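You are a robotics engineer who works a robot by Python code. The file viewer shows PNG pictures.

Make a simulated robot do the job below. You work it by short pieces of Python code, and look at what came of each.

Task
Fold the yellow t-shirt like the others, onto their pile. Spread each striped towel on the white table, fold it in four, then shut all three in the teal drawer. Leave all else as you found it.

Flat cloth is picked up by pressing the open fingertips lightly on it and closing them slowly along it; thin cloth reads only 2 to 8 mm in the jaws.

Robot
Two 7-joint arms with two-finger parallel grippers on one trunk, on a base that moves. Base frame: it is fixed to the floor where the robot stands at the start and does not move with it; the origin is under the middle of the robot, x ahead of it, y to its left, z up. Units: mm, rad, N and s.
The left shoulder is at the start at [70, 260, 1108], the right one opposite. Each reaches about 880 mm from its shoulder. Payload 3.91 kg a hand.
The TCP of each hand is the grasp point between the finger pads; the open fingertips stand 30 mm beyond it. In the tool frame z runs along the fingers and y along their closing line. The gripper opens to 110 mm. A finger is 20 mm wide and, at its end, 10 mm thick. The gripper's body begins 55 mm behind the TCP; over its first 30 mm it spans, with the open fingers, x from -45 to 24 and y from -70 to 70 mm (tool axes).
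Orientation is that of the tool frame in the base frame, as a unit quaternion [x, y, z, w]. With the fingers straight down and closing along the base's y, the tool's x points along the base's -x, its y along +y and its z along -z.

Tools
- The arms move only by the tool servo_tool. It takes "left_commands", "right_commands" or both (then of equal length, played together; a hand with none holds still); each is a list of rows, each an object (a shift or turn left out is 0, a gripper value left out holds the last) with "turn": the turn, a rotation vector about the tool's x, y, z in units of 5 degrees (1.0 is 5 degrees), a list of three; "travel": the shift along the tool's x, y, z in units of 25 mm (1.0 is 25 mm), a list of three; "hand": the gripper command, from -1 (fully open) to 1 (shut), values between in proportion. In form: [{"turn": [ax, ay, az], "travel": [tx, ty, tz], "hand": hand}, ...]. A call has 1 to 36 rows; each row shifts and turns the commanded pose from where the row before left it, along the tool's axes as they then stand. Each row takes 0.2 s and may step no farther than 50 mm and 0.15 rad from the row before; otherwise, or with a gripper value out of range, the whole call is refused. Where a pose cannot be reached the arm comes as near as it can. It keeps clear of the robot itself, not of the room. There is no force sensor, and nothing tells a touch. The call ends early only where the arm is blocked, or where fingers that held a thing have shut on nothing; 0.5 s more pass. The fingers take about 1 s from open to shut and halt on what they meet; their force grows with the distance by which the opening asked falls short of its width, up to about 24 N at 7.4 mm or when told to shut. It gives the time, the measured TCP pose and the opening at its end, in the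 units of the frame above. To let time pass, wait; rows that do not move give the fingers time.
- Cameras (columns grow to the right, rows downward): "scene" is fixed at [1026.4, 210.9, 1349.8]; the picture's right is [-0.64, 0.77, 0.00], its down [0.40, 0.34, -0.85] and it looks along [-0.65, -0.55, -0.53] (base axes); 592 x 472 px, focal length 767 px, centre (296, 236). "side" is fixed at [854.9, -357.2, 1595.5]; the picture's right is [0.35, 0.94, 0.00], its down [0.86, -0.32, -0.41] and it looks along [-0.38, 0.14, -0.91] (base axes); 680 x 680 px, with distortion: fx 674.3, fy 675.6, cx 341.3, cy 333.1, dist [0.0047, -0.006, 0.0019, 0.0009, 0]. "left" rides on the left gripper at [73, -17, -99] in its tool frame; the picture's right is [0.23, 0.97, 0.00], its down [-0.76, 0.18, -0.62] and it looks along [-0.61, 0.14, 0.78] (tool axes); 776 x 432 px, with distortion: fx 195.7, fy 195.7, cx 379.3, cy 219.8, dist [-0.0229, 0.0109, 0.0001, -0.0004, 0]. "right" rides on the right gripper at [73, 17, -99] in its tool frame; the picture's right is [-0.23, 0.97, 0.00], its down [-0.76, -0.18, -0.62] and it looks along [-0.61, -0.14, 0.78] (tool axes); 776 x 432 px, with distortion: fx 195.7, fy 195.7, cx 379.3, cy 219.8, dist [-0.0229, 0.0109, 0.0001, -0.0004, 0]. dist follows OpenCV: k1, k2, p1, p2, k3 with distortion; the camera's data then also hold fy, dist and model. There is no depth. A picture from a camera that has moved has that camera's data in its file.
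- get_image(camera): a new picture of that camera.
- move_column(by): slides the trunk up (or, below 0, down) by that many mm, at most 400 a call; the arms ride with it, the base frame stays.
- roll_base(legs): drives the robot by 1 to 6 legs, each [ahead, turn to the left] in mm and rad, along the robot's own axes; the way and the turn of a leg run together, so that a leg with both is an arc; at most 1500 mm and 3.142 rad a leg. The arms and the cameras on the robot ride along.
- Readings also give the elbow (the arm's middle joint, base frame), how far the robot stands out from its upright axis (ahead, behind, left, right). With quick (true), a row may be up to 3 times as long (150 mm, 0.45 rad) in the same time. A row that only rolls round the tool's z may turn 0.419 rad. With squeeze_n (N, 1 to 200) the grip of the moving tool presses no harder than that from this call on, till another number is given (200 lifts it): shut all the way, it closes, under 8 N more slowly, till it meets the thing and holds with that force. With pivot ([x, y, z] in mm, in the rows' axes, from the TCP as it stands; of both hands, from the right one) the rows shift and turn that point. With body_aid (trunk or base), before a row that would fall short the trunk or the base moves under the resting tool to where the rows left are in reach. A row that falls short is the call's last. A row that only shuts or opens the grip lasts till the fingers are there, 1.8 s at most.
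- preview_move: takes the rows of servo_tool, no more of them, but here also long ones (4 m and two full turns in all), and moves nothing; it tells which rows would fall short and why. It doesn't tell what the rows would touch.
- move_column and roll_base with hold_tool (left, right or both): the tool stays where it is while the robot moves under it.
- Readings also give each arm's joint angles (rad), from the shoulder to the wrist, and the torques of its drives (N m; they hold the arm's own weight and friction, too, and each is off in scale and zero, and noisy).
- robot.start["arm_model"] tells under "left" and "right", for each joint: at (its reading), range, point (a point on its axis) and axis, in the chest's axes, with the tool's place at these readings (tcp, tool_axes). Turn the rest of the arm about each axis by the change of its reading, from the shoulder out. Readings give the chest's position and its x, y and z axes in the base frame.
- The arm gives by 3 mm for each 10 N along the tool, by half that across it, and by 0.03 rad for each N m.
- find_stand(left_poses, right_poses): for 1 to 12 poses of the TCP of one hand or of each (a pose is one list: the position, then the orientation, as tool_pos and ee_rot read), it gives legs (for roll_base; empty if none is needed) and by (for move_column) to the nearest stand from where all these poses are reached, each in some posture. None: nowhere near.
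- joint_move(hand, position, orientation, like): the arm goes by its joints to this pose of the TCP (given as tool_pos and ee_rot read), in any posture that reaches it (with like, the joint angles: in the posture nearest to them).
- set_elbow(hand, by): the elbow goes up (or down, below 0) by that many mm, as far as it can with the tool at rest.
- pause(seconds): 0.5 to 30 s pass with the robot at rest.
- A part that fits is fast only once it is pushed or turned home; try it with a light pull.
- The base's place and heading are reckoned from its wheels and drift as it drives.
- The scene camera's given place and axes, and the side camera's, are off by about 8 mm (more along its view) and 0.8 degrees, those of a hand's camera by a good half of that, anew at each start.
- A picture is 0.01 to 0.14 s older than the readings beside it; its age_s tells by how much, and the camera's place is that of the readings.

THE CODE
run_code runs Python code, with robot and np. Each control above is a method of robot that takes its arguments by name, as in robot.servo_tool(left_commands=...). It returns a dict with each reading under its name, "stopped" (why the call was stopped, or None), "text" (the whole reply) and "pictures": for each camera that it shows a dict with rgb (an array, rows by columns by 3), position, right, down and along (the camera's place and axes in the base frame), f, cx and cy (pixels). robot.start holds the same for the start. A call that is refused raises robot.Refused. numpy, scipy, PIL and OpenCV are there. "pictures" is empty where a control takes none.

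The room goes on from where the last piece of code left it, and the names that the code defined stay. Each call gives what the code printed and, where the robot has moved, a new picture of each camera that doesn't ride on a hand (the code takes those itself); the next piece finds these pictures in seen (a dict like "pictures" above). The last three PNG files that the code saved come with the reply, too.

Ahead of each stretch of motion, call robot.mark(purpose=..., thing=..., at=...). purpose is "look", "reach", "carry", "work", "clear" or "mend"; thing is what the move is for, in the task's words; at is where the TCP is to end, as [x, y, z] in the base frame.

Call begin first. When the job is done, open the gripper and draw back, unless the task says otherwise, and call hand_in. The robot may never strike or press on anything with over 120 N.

Request:
begin()

```text
The code runs in /workdir/runs/start0.
t: 0.0
left_tool_pos: [554.7, 46.1, 1037.0]
left_ee_rot: [0.0, 1.0, 0.001, 0.0]
left_opening: 109.9
left_joint angles: [2.162, 0.005, -1.963, 1.332, -1.351, 0.663, 2.852]
left_joint torques: [19.81, 1.89, 6.0, -3.63, 0.01, -0.16, -0.12]
left_elbow: [391.0, 233.0, 1309.0]
right_tool_pos: [366.2, -451.0, 1032.1]
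right_ee_rot: [0.0, 1.0, 0.0, 0.0]
right_opening: 109.9
right_joint angles: [-0.143, 2.347, 0.161, 2.194, -1.035, 0.579, 2.482]
right_joint torques: [9.66, 11.12, 4.61, -3.52, 0.02, -0.09, 0.07]
right_elbow: [139.0, -527.0, 1369.0]
trunk travel left (down, up): [-618.0, 322.0]
robot x, y, heading: [-1.4, -0.9, 0.002]
stands out: [600.0, 280.0, 330.0, 610.0]
chest position: [0.2, -0.2, 1107.8]
chest axes: [[1.0, 0.0, -0.0001], [0.0, 1.0, 0.0002], [0.0001, -0.0002, 1.0]]
at 0 s; pictures: scene, side
```

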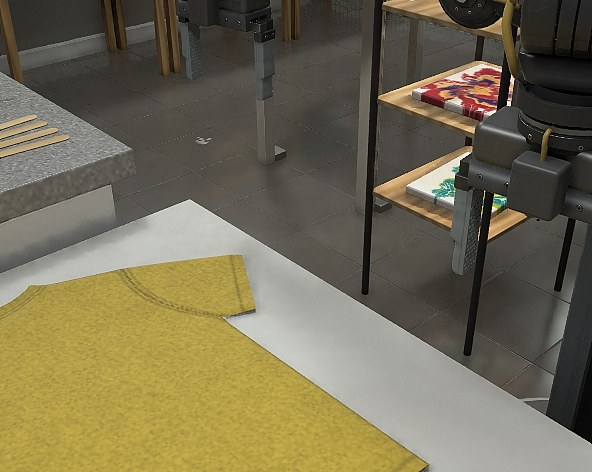

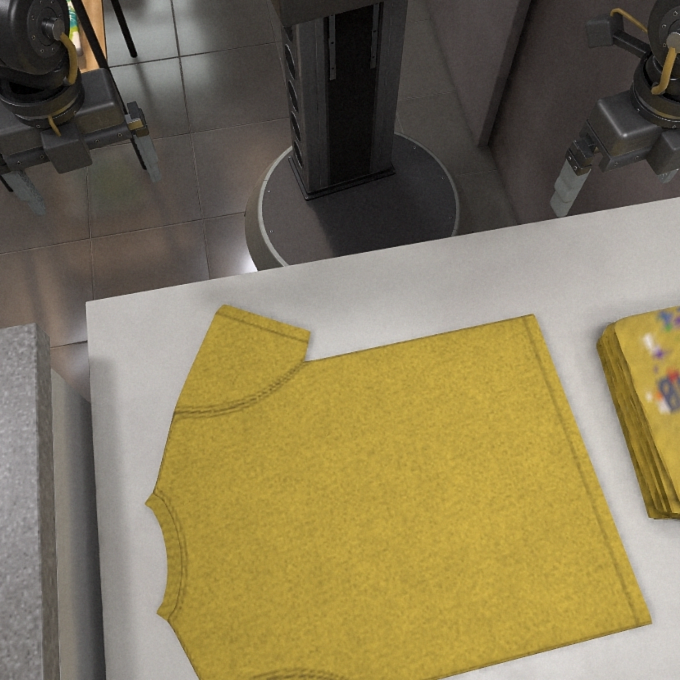

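```python
from PIL import Image
import cv2
print(robot.start.keys())
print(robot.start['arm_model'])
def save(p,name,scale=1):
    im=Image.fromarray(np.asarray(p['rgb']).astype(np.uint8))
    if scale!=1: im=im.resize((int(im.width*scale),int(im.height*scale)),Image.LANCZOS)
    im.save(name)
P={}
for c in ['left','right']:
    r=robot.get_image(camera=c)
    P[c]=r['pictures'][c]
    print({k:v for k,v in P[c].items() if k!='rgb'})
    save(P[c],c+'.png',2)
print(r['text'])
```

```text
dict_keys(['stopped', 'text', 't', 'left_tool_pos', 'left_ee_rot', 'left_opening', 'left_joint angles', 'left_joint torques', 'left_elbow', 'right_tool_pos', 'right_ee_rot', 'right_opening', 'right_joint angles', 'right_joint torques', 'right_elbow', 'trunk travel left (down, up)', 'robot x, y, heading', 'stands out', 'chest position', 'chest axes', 'pictures', 'arm_model'])
{'left': {'at': [2.16264, 0.00524, -1.96262, 1.33134, -1.35106, 0.6641, 2.85169], 'range': [[-1.15192, 2.96706], [-0.40143, 2.56563], [-2.56563, 2.56563], [0.03491, 2.51327], [-1.46608, 1.46608], [-2.00713, 2.00713], [-3.00197, 3.00197]], 'point': [[69.8, 188.0, 0.0], [69.8, 260.4, 0.0], [164.1, 261.0, 63.4], [390.6, 233.7, 201.4], [508.6, 32.6, 180.4], [554.4, 46.3, 119.4], [554.4, 46.4, 64.4]], 'axis': [[0.0, -1.0, 0.0002], [-0.5579, 0.0002, 0.8299], [-0.8299, -0.0053, -0.5579], [0.514, 0.3818, -0.7681], [-0.7547, -0.2243, -0.6165], [-0.2858, 0.9583, 0.0012], [0.0001, -0.0012, 1.0]], 'slides': [False, False, False, False, False, False, False], 'tcp': [554.4, 46.5, -70.6], 'tool_axes': [[-1.0, 0.0001, 0.0001], [0.0001, 1.0, 0.0012], [-0.0001, 0.0012, -1.0]]}, 'right': {'at': [-0.14277, 2.34712, 0.16022, 2.1944, -1.03481, 0.57875, 2.48133], 'range': [[-1.15192, 2.96706], [-0.40143, 2.56563], [-2.56563, 2.56563], [0.03491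, 2.51327], [-1.46608, 1.46608], [-2.00713, 2.00713], [-3.00197, 3.00197]], 'point': [[69.8, -187.6, 0.1], [69.8, -259.9, 0.1], [81.1, -340.9, 78.9], [138.3, -526.4, 261.8], [332.4, -424.6, 179.5], [365.9, -450.6, 114.6], [365.9, -450.6, 59.6]], 'axis': [[0.0, -1.0, 0.0002], [-0.9899, 0.0, 0.1421], [0.0995, -0.7134, 0.6937], [-0.0579, 0.6918, 0.7197], [0.6609, -0.5138, 0.547], [0.6137, 0.7895, 0.0], [0.0, 0.0, -1.0]], 'slides': [False, False, False, False, False, False, False], 'tcp': [365.9, -450.6, -75.4], 'tool_axes': [[-1.0, 0.0005, 0.0], [0.0005, 1.0, 0.0], [0.0, 0.0, -1.0]]}}
{'position': array([ 481.8,   28.8, 1135.6]), 'right': array([-0.2267,  0.974 ,  0.0025]), 'down': array([0.7624, 0.1759, 0.6228]), 'along': array([ 0.6061,  0.143 , -0.7824]), 'f': 195.7, 'cx': 379.3, 'cy': 219.8, 'fy': 195.7, 'dist': array([-0.0229,  0.0109,  0.0001, -0.0004,  0.    ]), 'model': 'radial', 'age_s': 0.106}
{'position': array([ 292.7, -433.8, 1130.7]), 'right': array([2.282e-01, 9.736e-01, 6.000e-04]), 'down': array([ 0.7622, -0.179 ,  0.622 ]), 'along': array([ 0.6057, -0.1415, -0.783 ]), 'f': 195.7, 'cx': 379.3, 'cy': 219.8, 'fy': 195.7, 'dist': array([-0.0229,  0.0109,  0.0001, -0.0004,  0.    ]), 'model': 'radial', 'age_s': 0.108}
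taken
at 0 s; pictures: left.png, right.png
```

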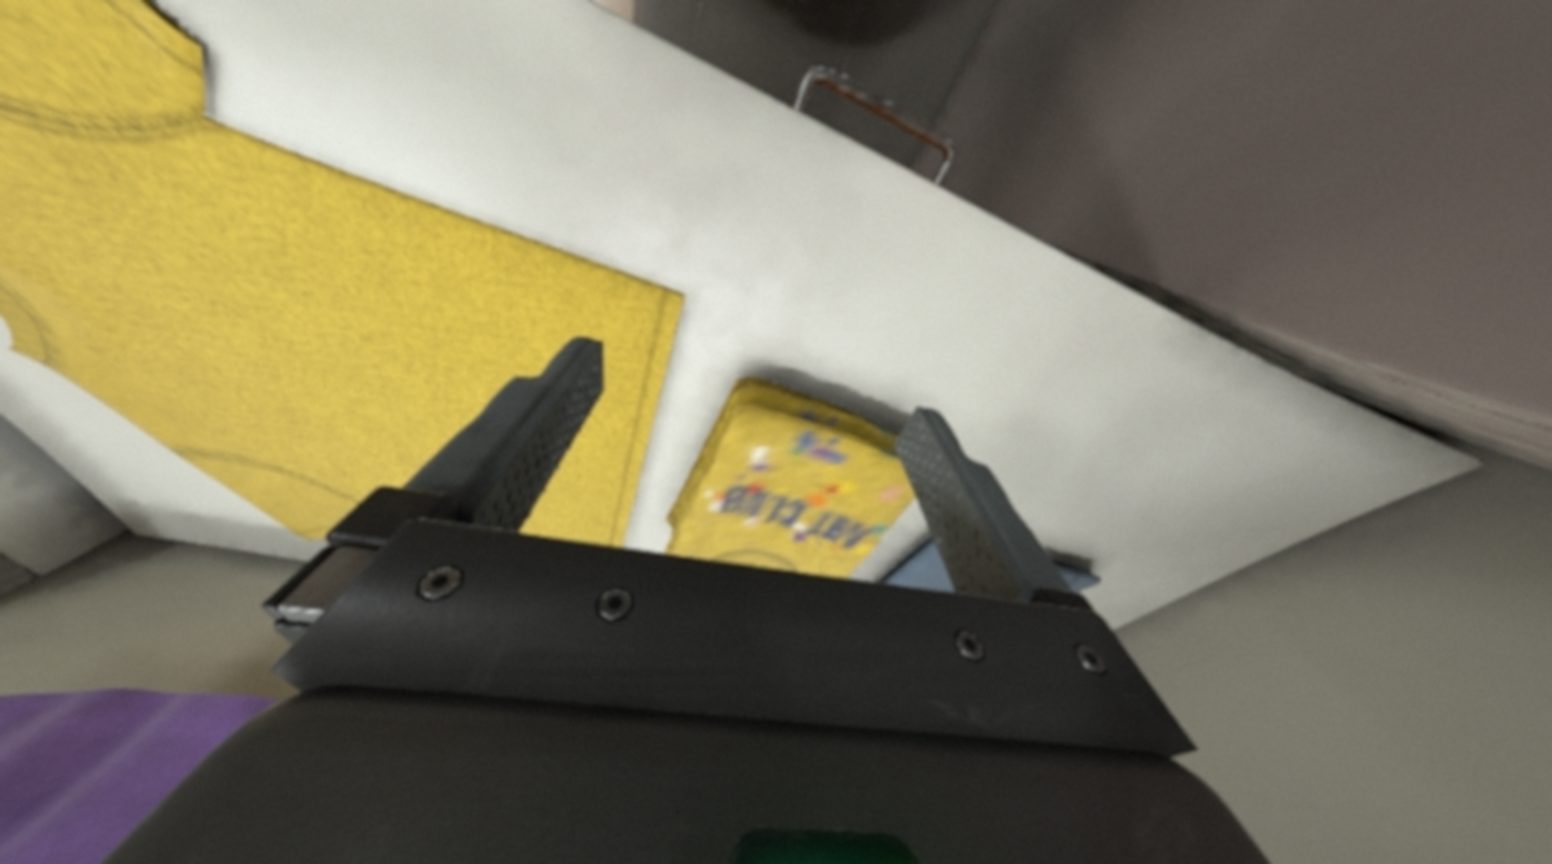

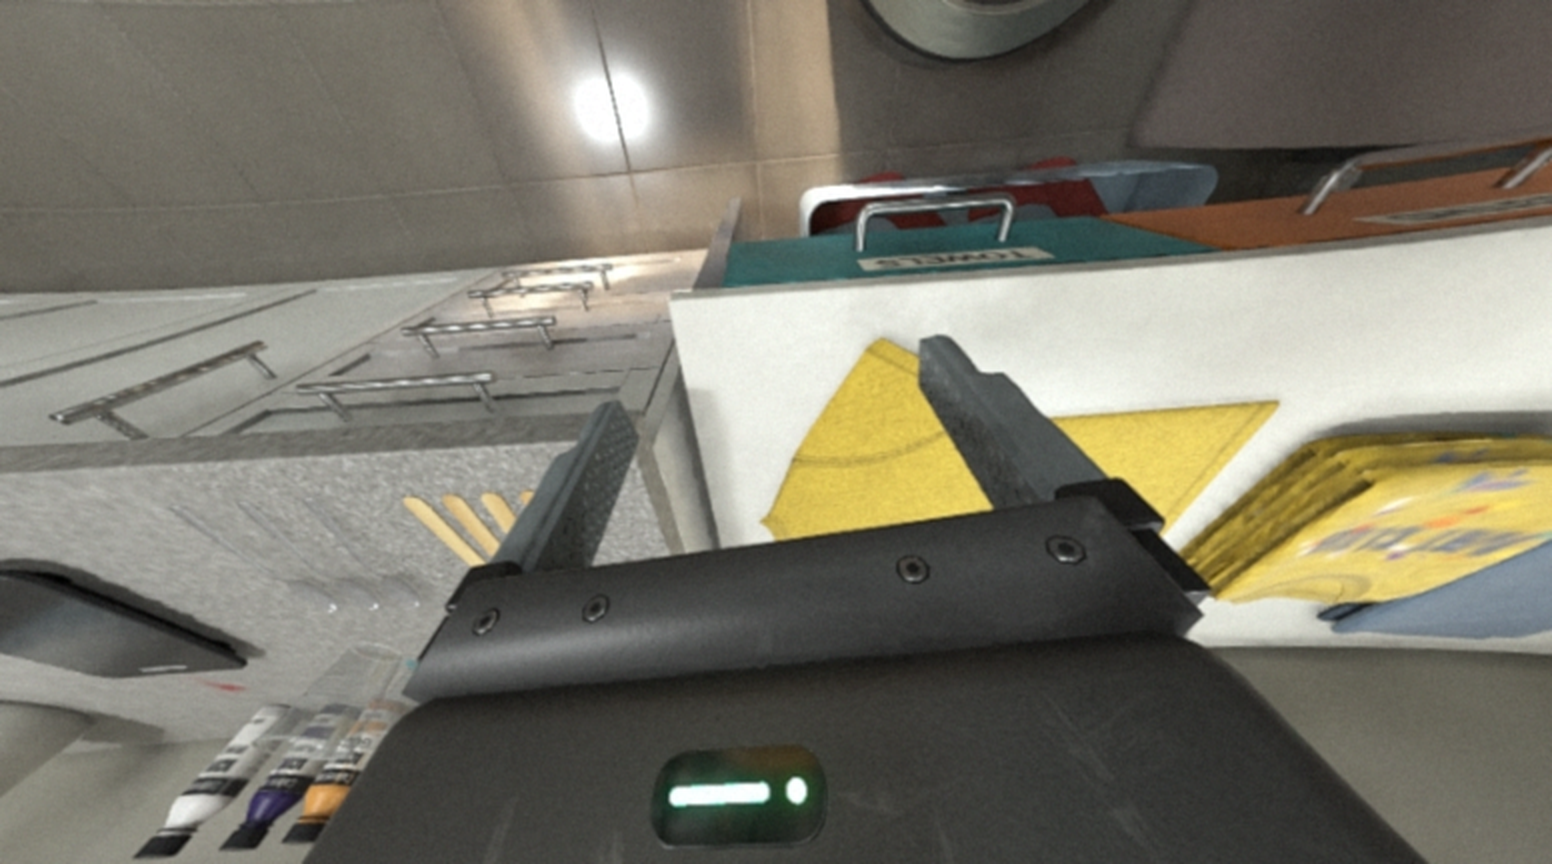

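```python
from scipy.spatial.transform import Rotation as Rot
for c in ['scene','side']:
    P[c]=robot.start['pictures'][c]
    print({k:v for k,v in P[c].items() if k!='rgb'})
def KD(p):
    K=np.array([[p['f'],0,p['cx']],[0,p.get('fy',p['f']),p['cy']],[0,0,1.]])
    return K,np.array(p.get('dist',np.zeros(5)),float)
def RM(p):
    return np.array([p['right'],p['down'],p['along']],float)
def ray(p,uv):
    K,D=KD(p)
    n=cv2.undistortPointsIter(np.array([[uv]],float),K,D,None,None,(cv2.TERM_CRITERIA_COUNT|cv2.TERM_CRITERIA_EPS,100,1e-9))[0,0]
    d=RM(p).T@np.array([n[0],n[1],1.]); return np.array(p['position'],float),d/np.linalg.norm(d)
def onz(p,uv,z):
    o,d=ray(p,uv); return o+d*(z-o[2])/d[2]
def onax(p,uv,ax,v):
    o,d=ray(p,uv); return o+d*(v-o[ax])/d[ax]
def proj(p,X):
    X=np.asarray(X,float); sh=X.shape[:-1]
    c=(X.reshape(-1,3)-np.array(p['position']))@RM(p).T
    K,D=KD(p)
    z=np.where(c[:,2]>1,c[:,2],np.nan)
    x=c[:,0]/z;y=c[:,1]/z;r2=x*x+y*y
    k=1+D[0]*r2+D[1]*r2**2+D[4]*r2**3
    xd=x*k+2*D[2]*x*y+D[3]*(r2+2*x*x); yd=y*k+D[2]*(r2+2*y*y)+2*D[3]*x*y
    return np.stack([K[0,0]*xd+K[0,2],K[1,1]*yd+K[1,2]],-1).reshape(sh+(2,))
def tri(*obs):
    A=np.zeros((3,3));b=np.zeros(3);R=[]
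    for p,uv in obs:
        o,d=ray(p,uv);M=np.eye(3)-np.outer(d,d);A+=M;b+=M@o;R.append((o,M))
    X=np.linalg.solve(A,b)
    return X.round(1),[round(float(np.linalg.norm(M@(X-o))),1) for o,M in R]
print('corner',tri((P['side'],(86.5,301.5)),(P['scene'],(189,199.5)),(P['right'],(335,146))))
print('hem',tri((P['side'],(534,314.5)),(P['scene'],(429,464)),(P['right'],(639.5,200.5))))
print('sleeve',tri((P['side'],(223,304)),(P['scene'],(242,255)),(P['right'],(441,169))))
print('armpit',tri((P['side'],(305,362)),(P['scene'],(224,317))))
print('neck',tri((P['side'],(145,503)),(P['scene'],(29,286)),(P['right'],(381,260.5))))
for uv in [(0,350),(140,350),(50,430),(0,430)]: print(ray(P['left'],uv))
save(P['side'],'side.png',2);save(P['scene'],'scene.png',2)
```

```text
{'position': array([1026.4,  210.9, 1349.8]), 'right': array([-0.6429,  0.7659,  0.    ]), 'down': array([ 0.403 ,  0.3383, -0.8503]), 'along': array([-0.6513, -0.5467, -0.5262]), 'f': 767.0, 'cx': 296.0, 'cy': 236.0, 'age_s': 0.132}
{'position': array([ 854.9, -357.2, 1595.5]), 'right': array([0.3471, 0.9378, 0.    ]), 'down': array([ 0.8564, -0.3169, -0.4077]), 'along': array([-0.3823,  0.1415, -0.9131]), 'f': 674.3, 'cx': 341.3, 'cy': 333.1, 'fy': 675.6, 'dist': array([ 0.0047, -0.006 ,  0.0019,  0.0009,  0.    ]), 'model': 'radial', 'age_s': 0.113}
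corner (array([ 376.3, -529.8,  812.3]), [5.7, 6.3, 3.6])
hem (array([594.3,  -1.6, 824.8]), [2.1, 1.8, 3.8])
sleeve (array([ 446.2, -364.4,  822.6]), [5.1, 4.3, 2.5])
armpit (array([ 551.2, -292.9,  817.3]), [1.0, 1.0])
neck (array([ 654.9, -516. ,  819.1]), [5.5, 4.5, 2.5])
(array([ 481.8,   28.8, 1135.6]), array([ 0.68958791, -0.70046972, -0.18387681]))
(array([ 481.8,   28.8, 1135.6]), array([ 0.81118822, -0.54350688, -0.21580999]))
(array([ 481.8,   28.8, 1135.6]), array([ 0.8152678 , -0.57455844, -0.07225654]))
(array([ 481.8,   28.8, 1135.6]), array([ 0.77741275, -0.62424553, -0.07711637]))
at 0 s; pictures: side.png, scene.png
```

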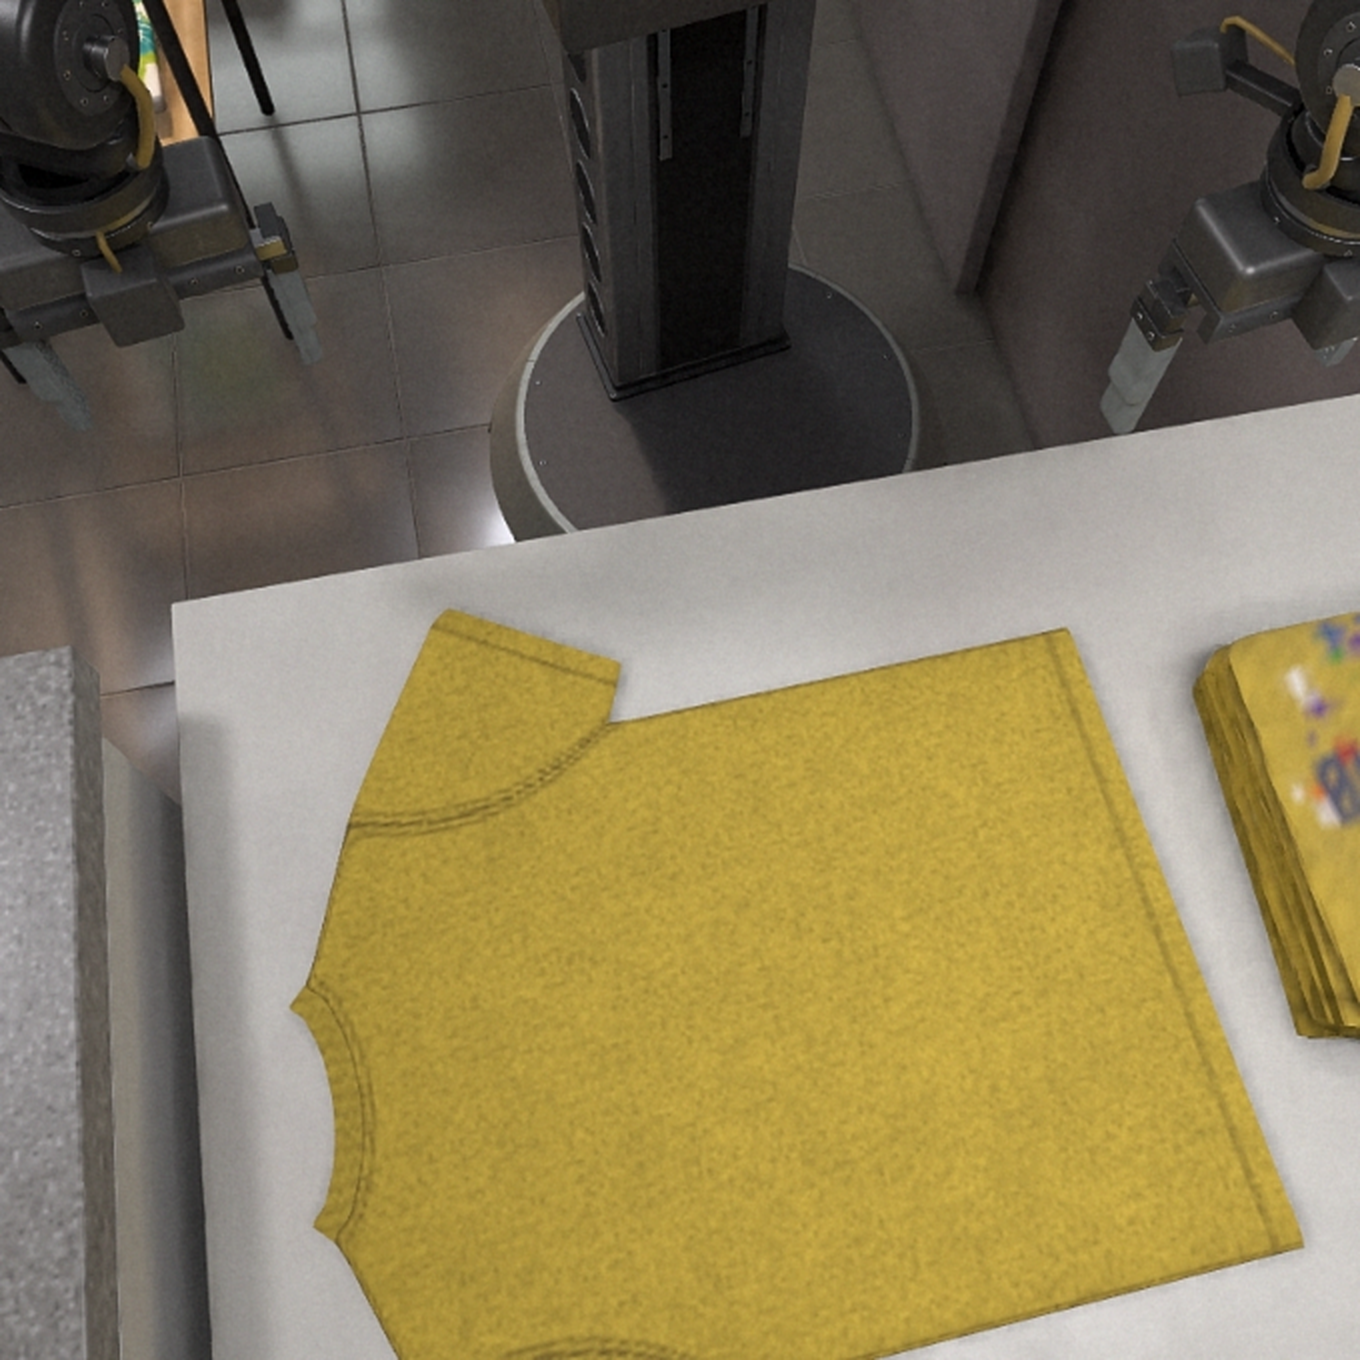

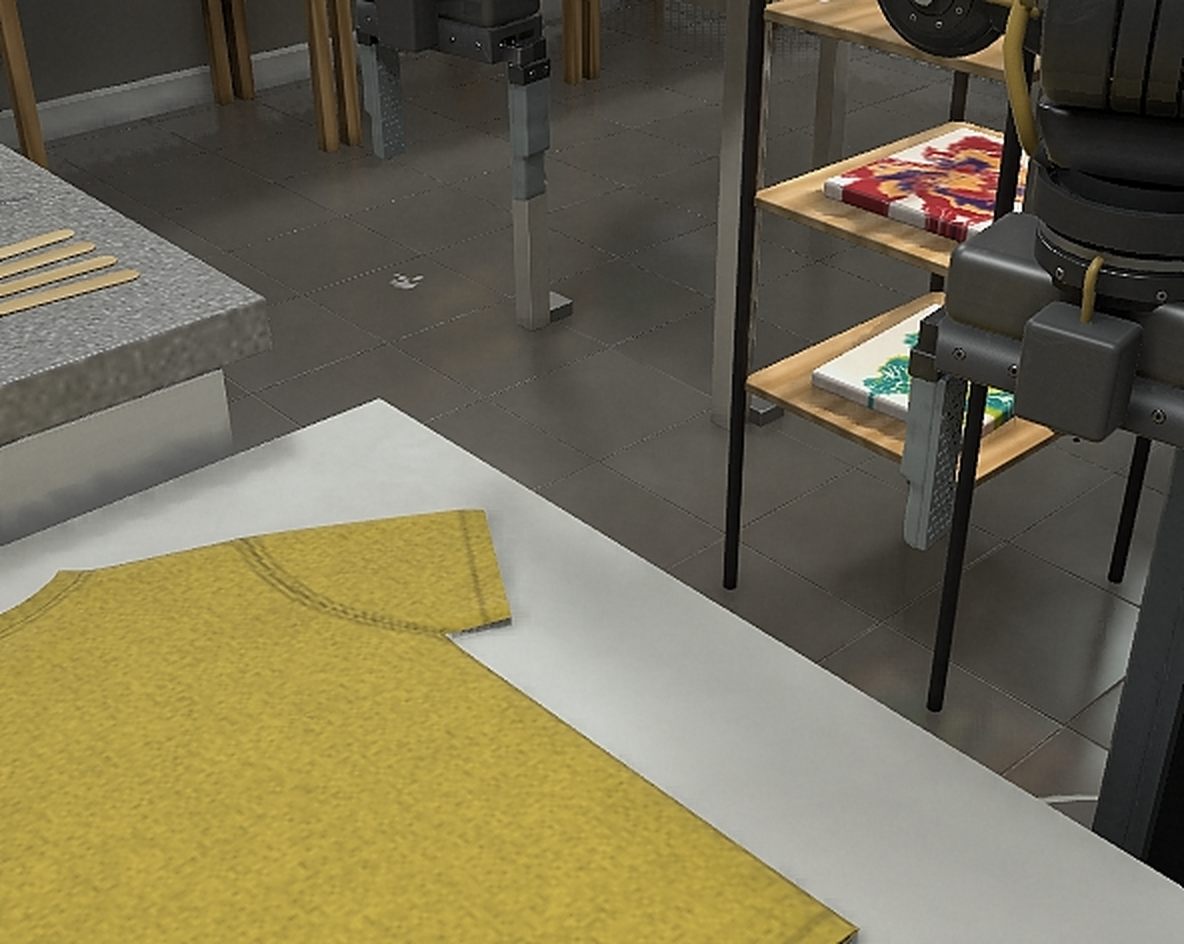

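```python
def ortho(p,z,xr=(250,1250),yr=(-750,850),s=1.0,grid=True):
    # picture: up=+x, left=+y
    xs=np.arange(xr[1],xr[0],-1/s); ys=np.arange(yr[1],yr[0],-1/s)
    Y,X=np.meshgrid(ys,xs)
    uv=proj(p,np.stack([X,Y,np.full_like(X,z)],-1))
    uv=np.nan_to_num(uv,nan=-10).clip(-10,3000).astype(np.float32)
    im=cv2.remap(np.asarray(p['rgb']).astype(np.uint8),uv[...,0],uv[...,1],cv2.INTER_CUBIC)
    im=np.ascontiguousarray(im)
    if grid:
        ov=im.copy()
        for x in range(int(np.ceil(xr[0]/100)*100),xr[1],100):
            r=int(round((xr[1]-x)*s)); cv2.line(ov,(0,r),(im.shape[1],r),(0,255,255),1); cv2.putText(im,str(x),(2,r-2),0,0.45,(255,0,0),1);cv2.putText(ov,str(x),(2,r-2),0,0.45,(255,0,0),1)
        for y in range(int(np.ceil(yr[0]/100)*100),yr[1],100):
            c=int(round((yr[1]-y)*s)); cv2.line(ov,(c,0),(c,im.shape[0]),(0,255,255),1); cv2.putText(im,str(y),(c+2,12),0,0.45,(255,0,0),1);cv2.putText(ov,str(y),(c+2,12),0,0.45,(255,0,0),1)
        im=cv2.addWeighted(im,0.65,ov,0.35,0)
    return im
def sv(im,name): Image.fromarray(im).save(name)
sv(ortho(P['left'],819,(250,1350),(-750,1050),0.8),'ol.png')
sv(ortho(P['side'],819,(250,1350),(-750,1050),0.8),'os.png')
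sv(ortho(P['right'],819,(250,1350),(-750,1050),0.8),'or.png')
```

```text
at 0 s; pictures: ol.png, os.png, or.png
```

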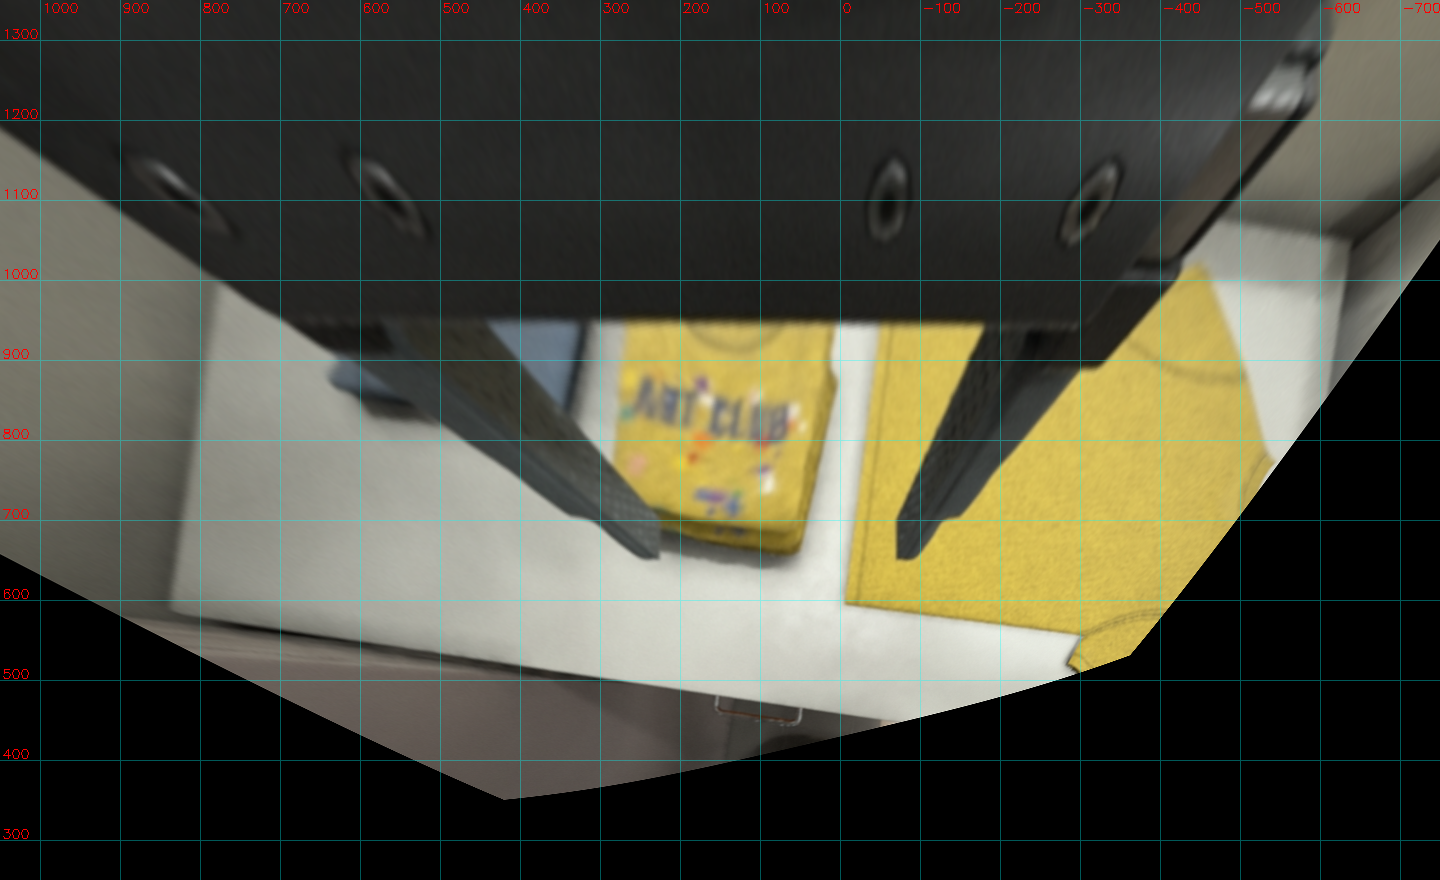

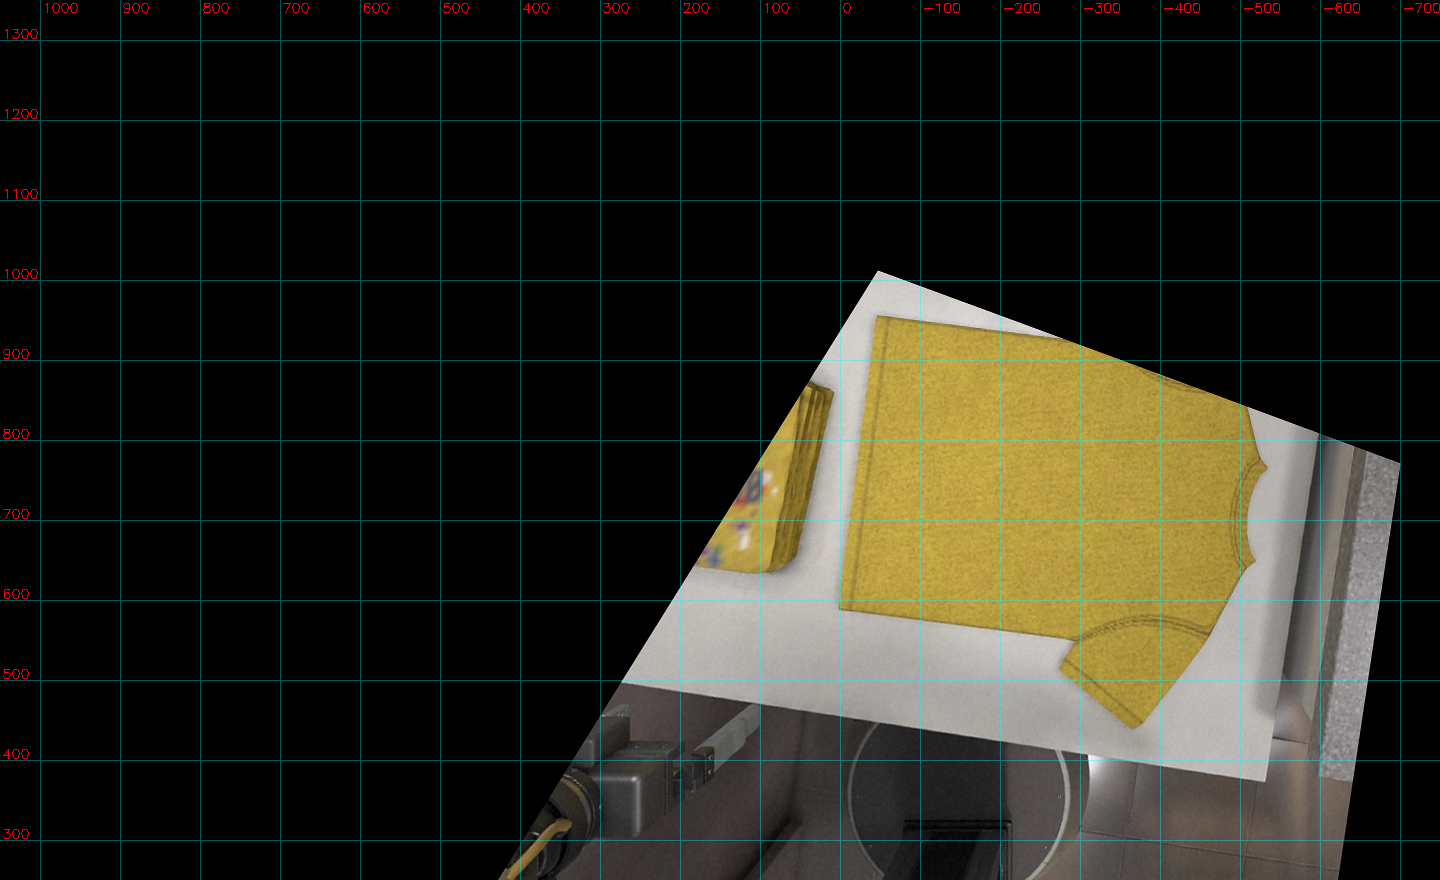

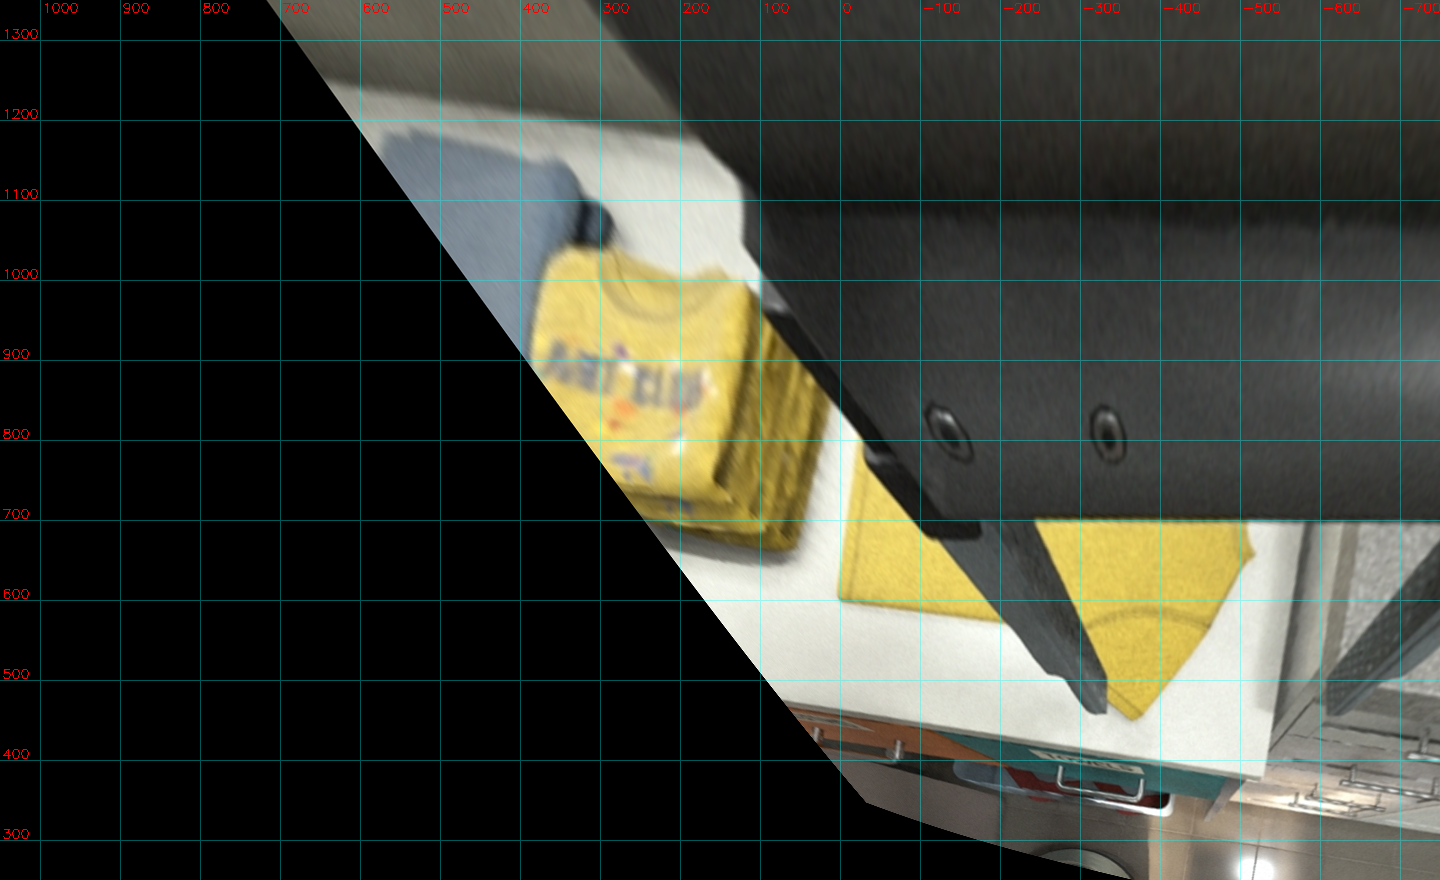

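```python
def crop(p,u0,v0,u1,v1,s,name=None,step=20):
    im=np.asarray(p['rgb']).astype(np.uint8)[v0:v1,u0:u1]
    im=cv2.resize(im,None,fx=s,fy=s,interpolation=cv2.INTER_CUBIC)
    for u in range((u0//step+1)*step,u1,step):
        c=int((u-u0+0.5)*s); cv2.line(im,(c,0),(c,8),(255,0,0),1); cv2.putText(im,str(u),(c-12,20),0,0.4,(255,0,0),1)
    for v in range((v0//step+1)*step,v1,step):
        r=int((v-v0+0.5)*s); cv2.line(im,(0,r),(8,r),(255,0,0),1); cv2.putText(im,str(v),(10,r+4),0,0.4,(255,0,0),1)
    if name: sv(im,name)
    return im
crop(P['side'],570,290,680,540,5,'a.png')
crop(P['left'],320,170,480,300,7,'b.png')
crop(P['right'],580,195,776,330,7,'c.png')
```

```text
at 0 s; pictures: a.png, b.png, c.png
```

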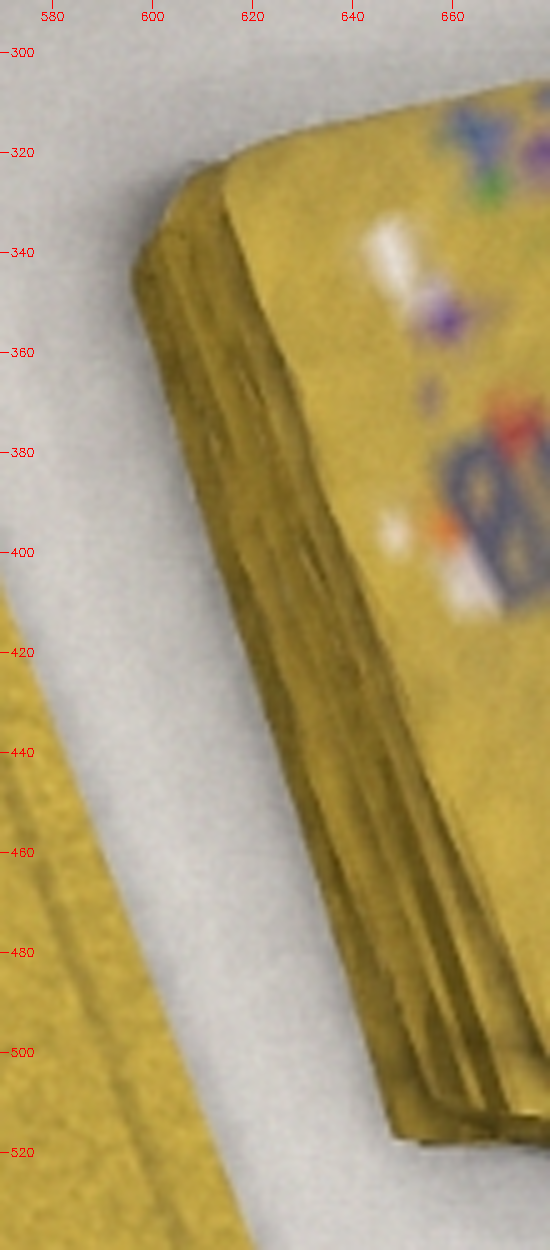

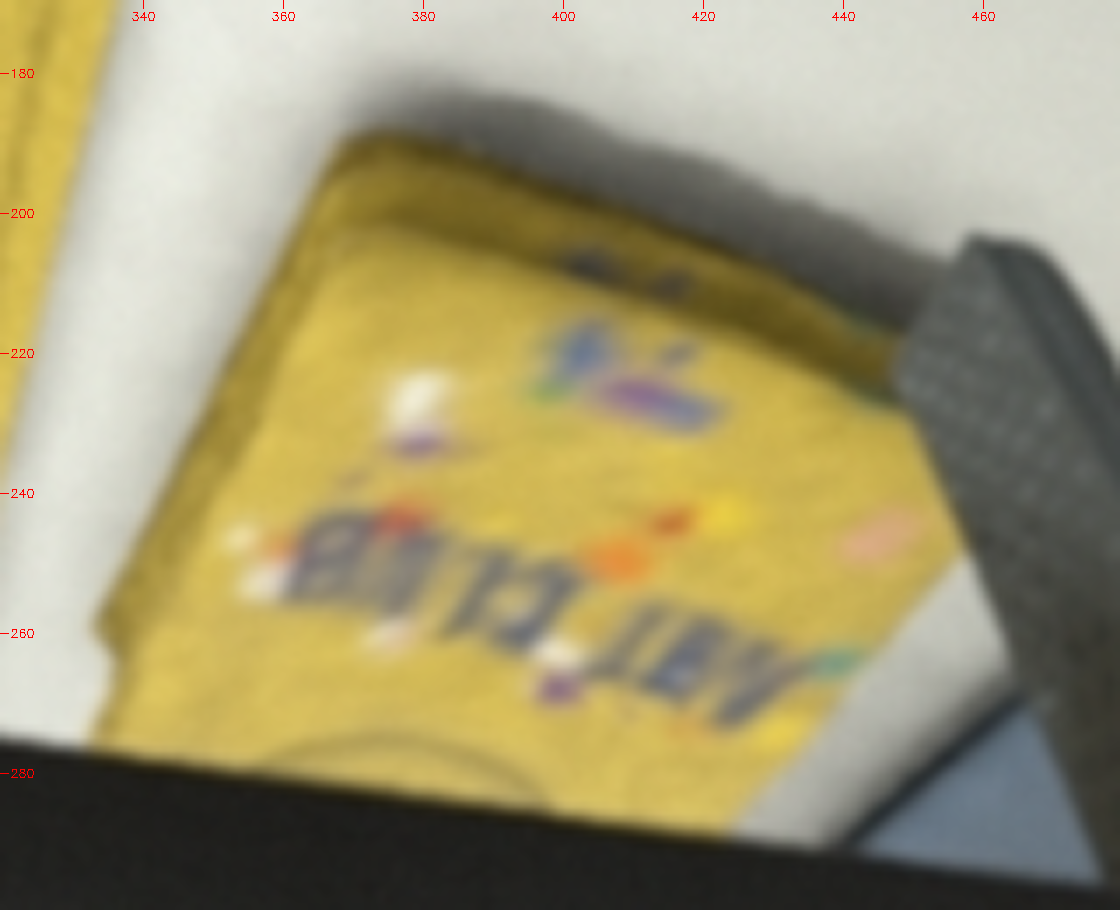

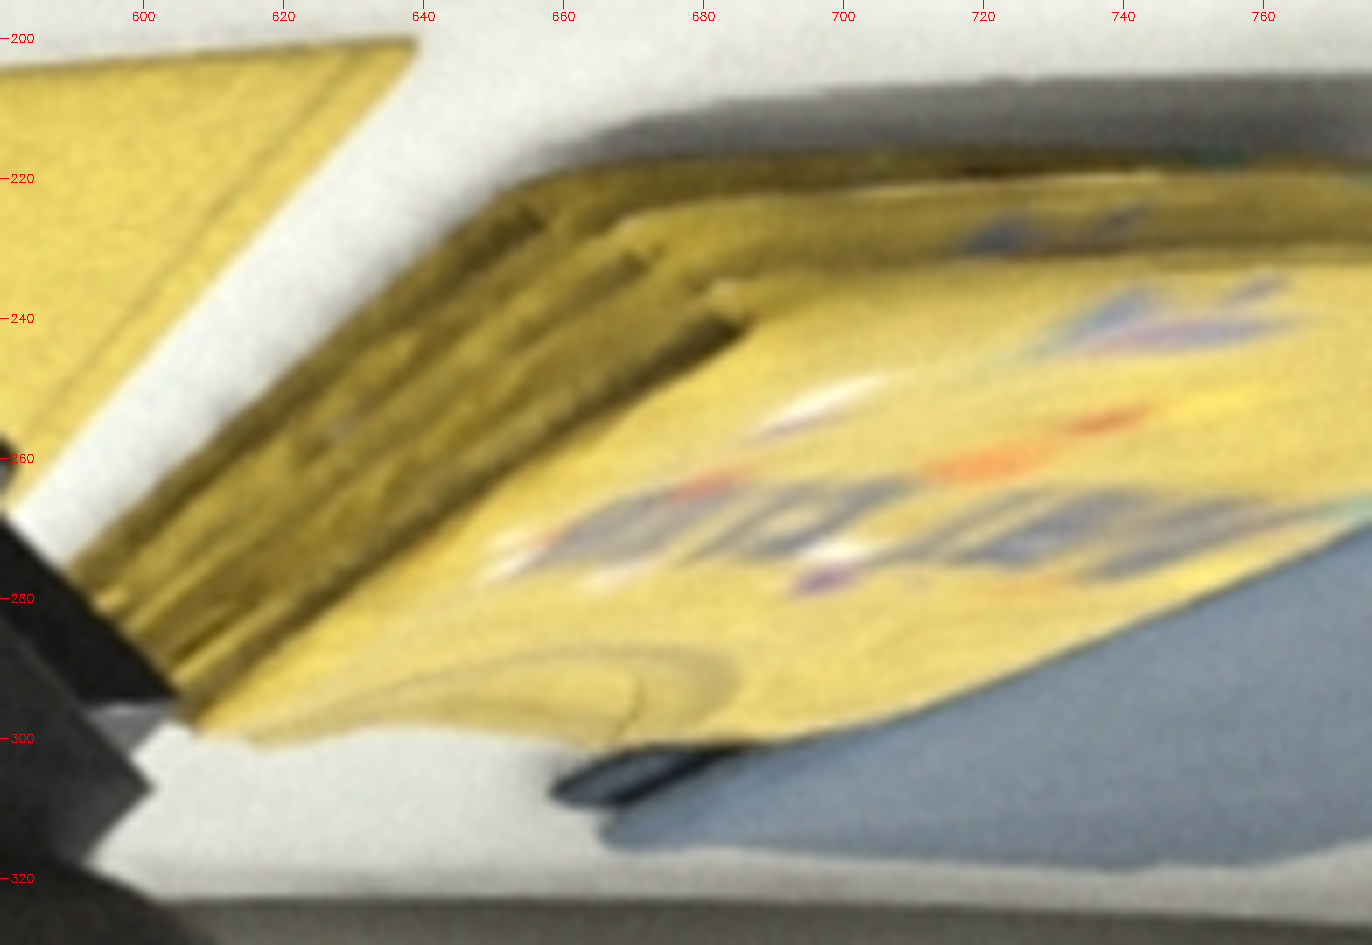

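```python
print('purple',tri((P['side'],(659,353.5)),(P['left'],(379,233)),(P['right'],(694,255.5))))
print('red',tri((P['side'],(672.5,375)),(P['left'],(377,243.5)),(P['right'],(681,263.5))))
print('blue',tri((P['side'],(665,316)),(P['left'],(403,219)),(P['right'],(738,239))))
print('purple2',tri((P['left'],(399.5,268)),(P['right'],(697,277.5))))
print('red2',tri((P['left'],(415.5,244.5)),(P['right'],(737,254.5))))
print('hem',tri((P['side'],(534,314.5)),(P['scene'],(429,464)),(P['right'],(639.5,200.5)),(P['left'],(342.5,147))))
print('armpit',tri((P['side'],(305,362)),(P['scene'],(224,317)),(P['left'],(104,58.5))))
a=ortho(P['left'],873,(550,950),(-50,350),2);b=ortho(P['right'],873,(550,950),(-50,350),2)
sv(np.hstack([a,b]),'a.png')
```

```text
purple (array([706.6,  82.2, 881.5]), [2.5, 1.1, 2.1])
red (array([734.8,  84.2, 879. ]), [2.8, 1.0, 2.8])
blue (array([668.4, 113.8, 880.7]), [3.2, 0.5, 2.8])
purple2 (array([801.1, 148. , 874.7]), [0.4, 0.4])
red2 (array([728.4, 158. , 872.7]), [0.3, 0.3])
hem (array([593.9,  -2.3, 824.9]), [2.3, 2.2, 3.6, 1.6])
armpit (array([ 553.7, -292.9,  822.8]), [1.3, 3.9, 3.5])
at 0 s; pictures: a.png
```

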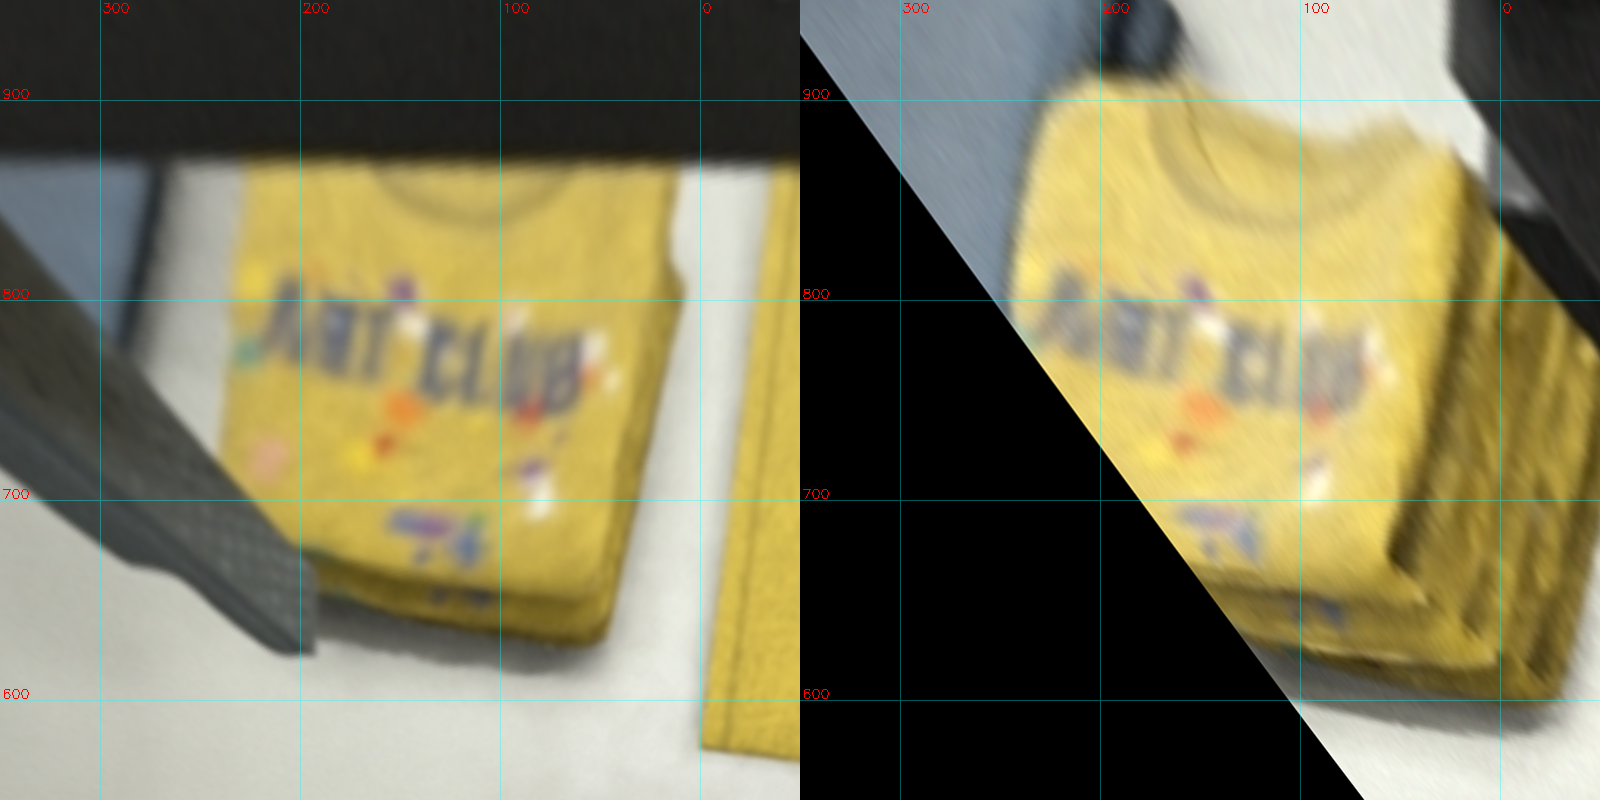

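```python
for uv in [(482,146),(519,225),(495,165),(486,146)]: print('floor side',uv,onz(P['side'],uv,0).round())
for uv in [(500,0),(480,35),(460,75)]: print('floor left',uv,onz(P['left'],uv,0).round())
for uv in [(590,0),(575,40),(565,70),(690,75),(776,70)]: print('floor right',uv,onz(P['right'],uv,0).round())
for z in [150,250,350,450]:
    print('basket',z,onz(P['right'],(402,97),z).round(),onz(P['right'],(500,83),z).round(),onz(P['right'],(608,85),z).round())
print('counter corner',tri((P['side'],(35,323)),(P['scene'],(132,148)),(P['right'],(317,218))))
print('orange handle',tri((P['left'],(407,35)),(P['right'],(675,80))))
crop(P['right'],330,0,776,170,3,'a.png')
crop(P['left'],330,0,776,300,3,'b.png')
```

```text
floor side (482, 146) [-237.  490.    0.]
floor side (519, 225) [ 49. 469.   0.]
floor side (495, 165) [-161.  496.    0.]
floor side (486, 146) [-232.  501.    0.]
floor left (500, 0) [177. 449.  -0.]
floor left (480, 35) [283. 427.   0.]
floor left (460, 75) [428. 409.   0.]
floor right (590, 0) [292. 409.   0.]
floor right (575, 40) [402. 403.   0.]
floor right (565, 70) [503. 399.   0.]
floor right (690, 75) [668. 941.   0.]
floor right (776, 70) [ 750. 1241.    0.]
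basket 150 [ 418. -362.  150.] [460.  42. 150.] [572. 478. 150.]
basket 250 [ 405. -370.  250.] [443.  -6. 250.] [544. 385. 250.]
basket 350 [ 392. -377.  350.] [426. -55. 350.] [515. 292. 350.]
basket 450 [ 380. -384.  450.] [ 409. -103.  450.] [487. 199. 450.]
counter corner (array([ 441.5, -566. ,  906.9]), [6.3, 4.1, 4.2])
orange handle (array([434.2,  64.2, 707.2]), [0.8, 0.8])
at 0 s; pictures: a.png, b.png
```

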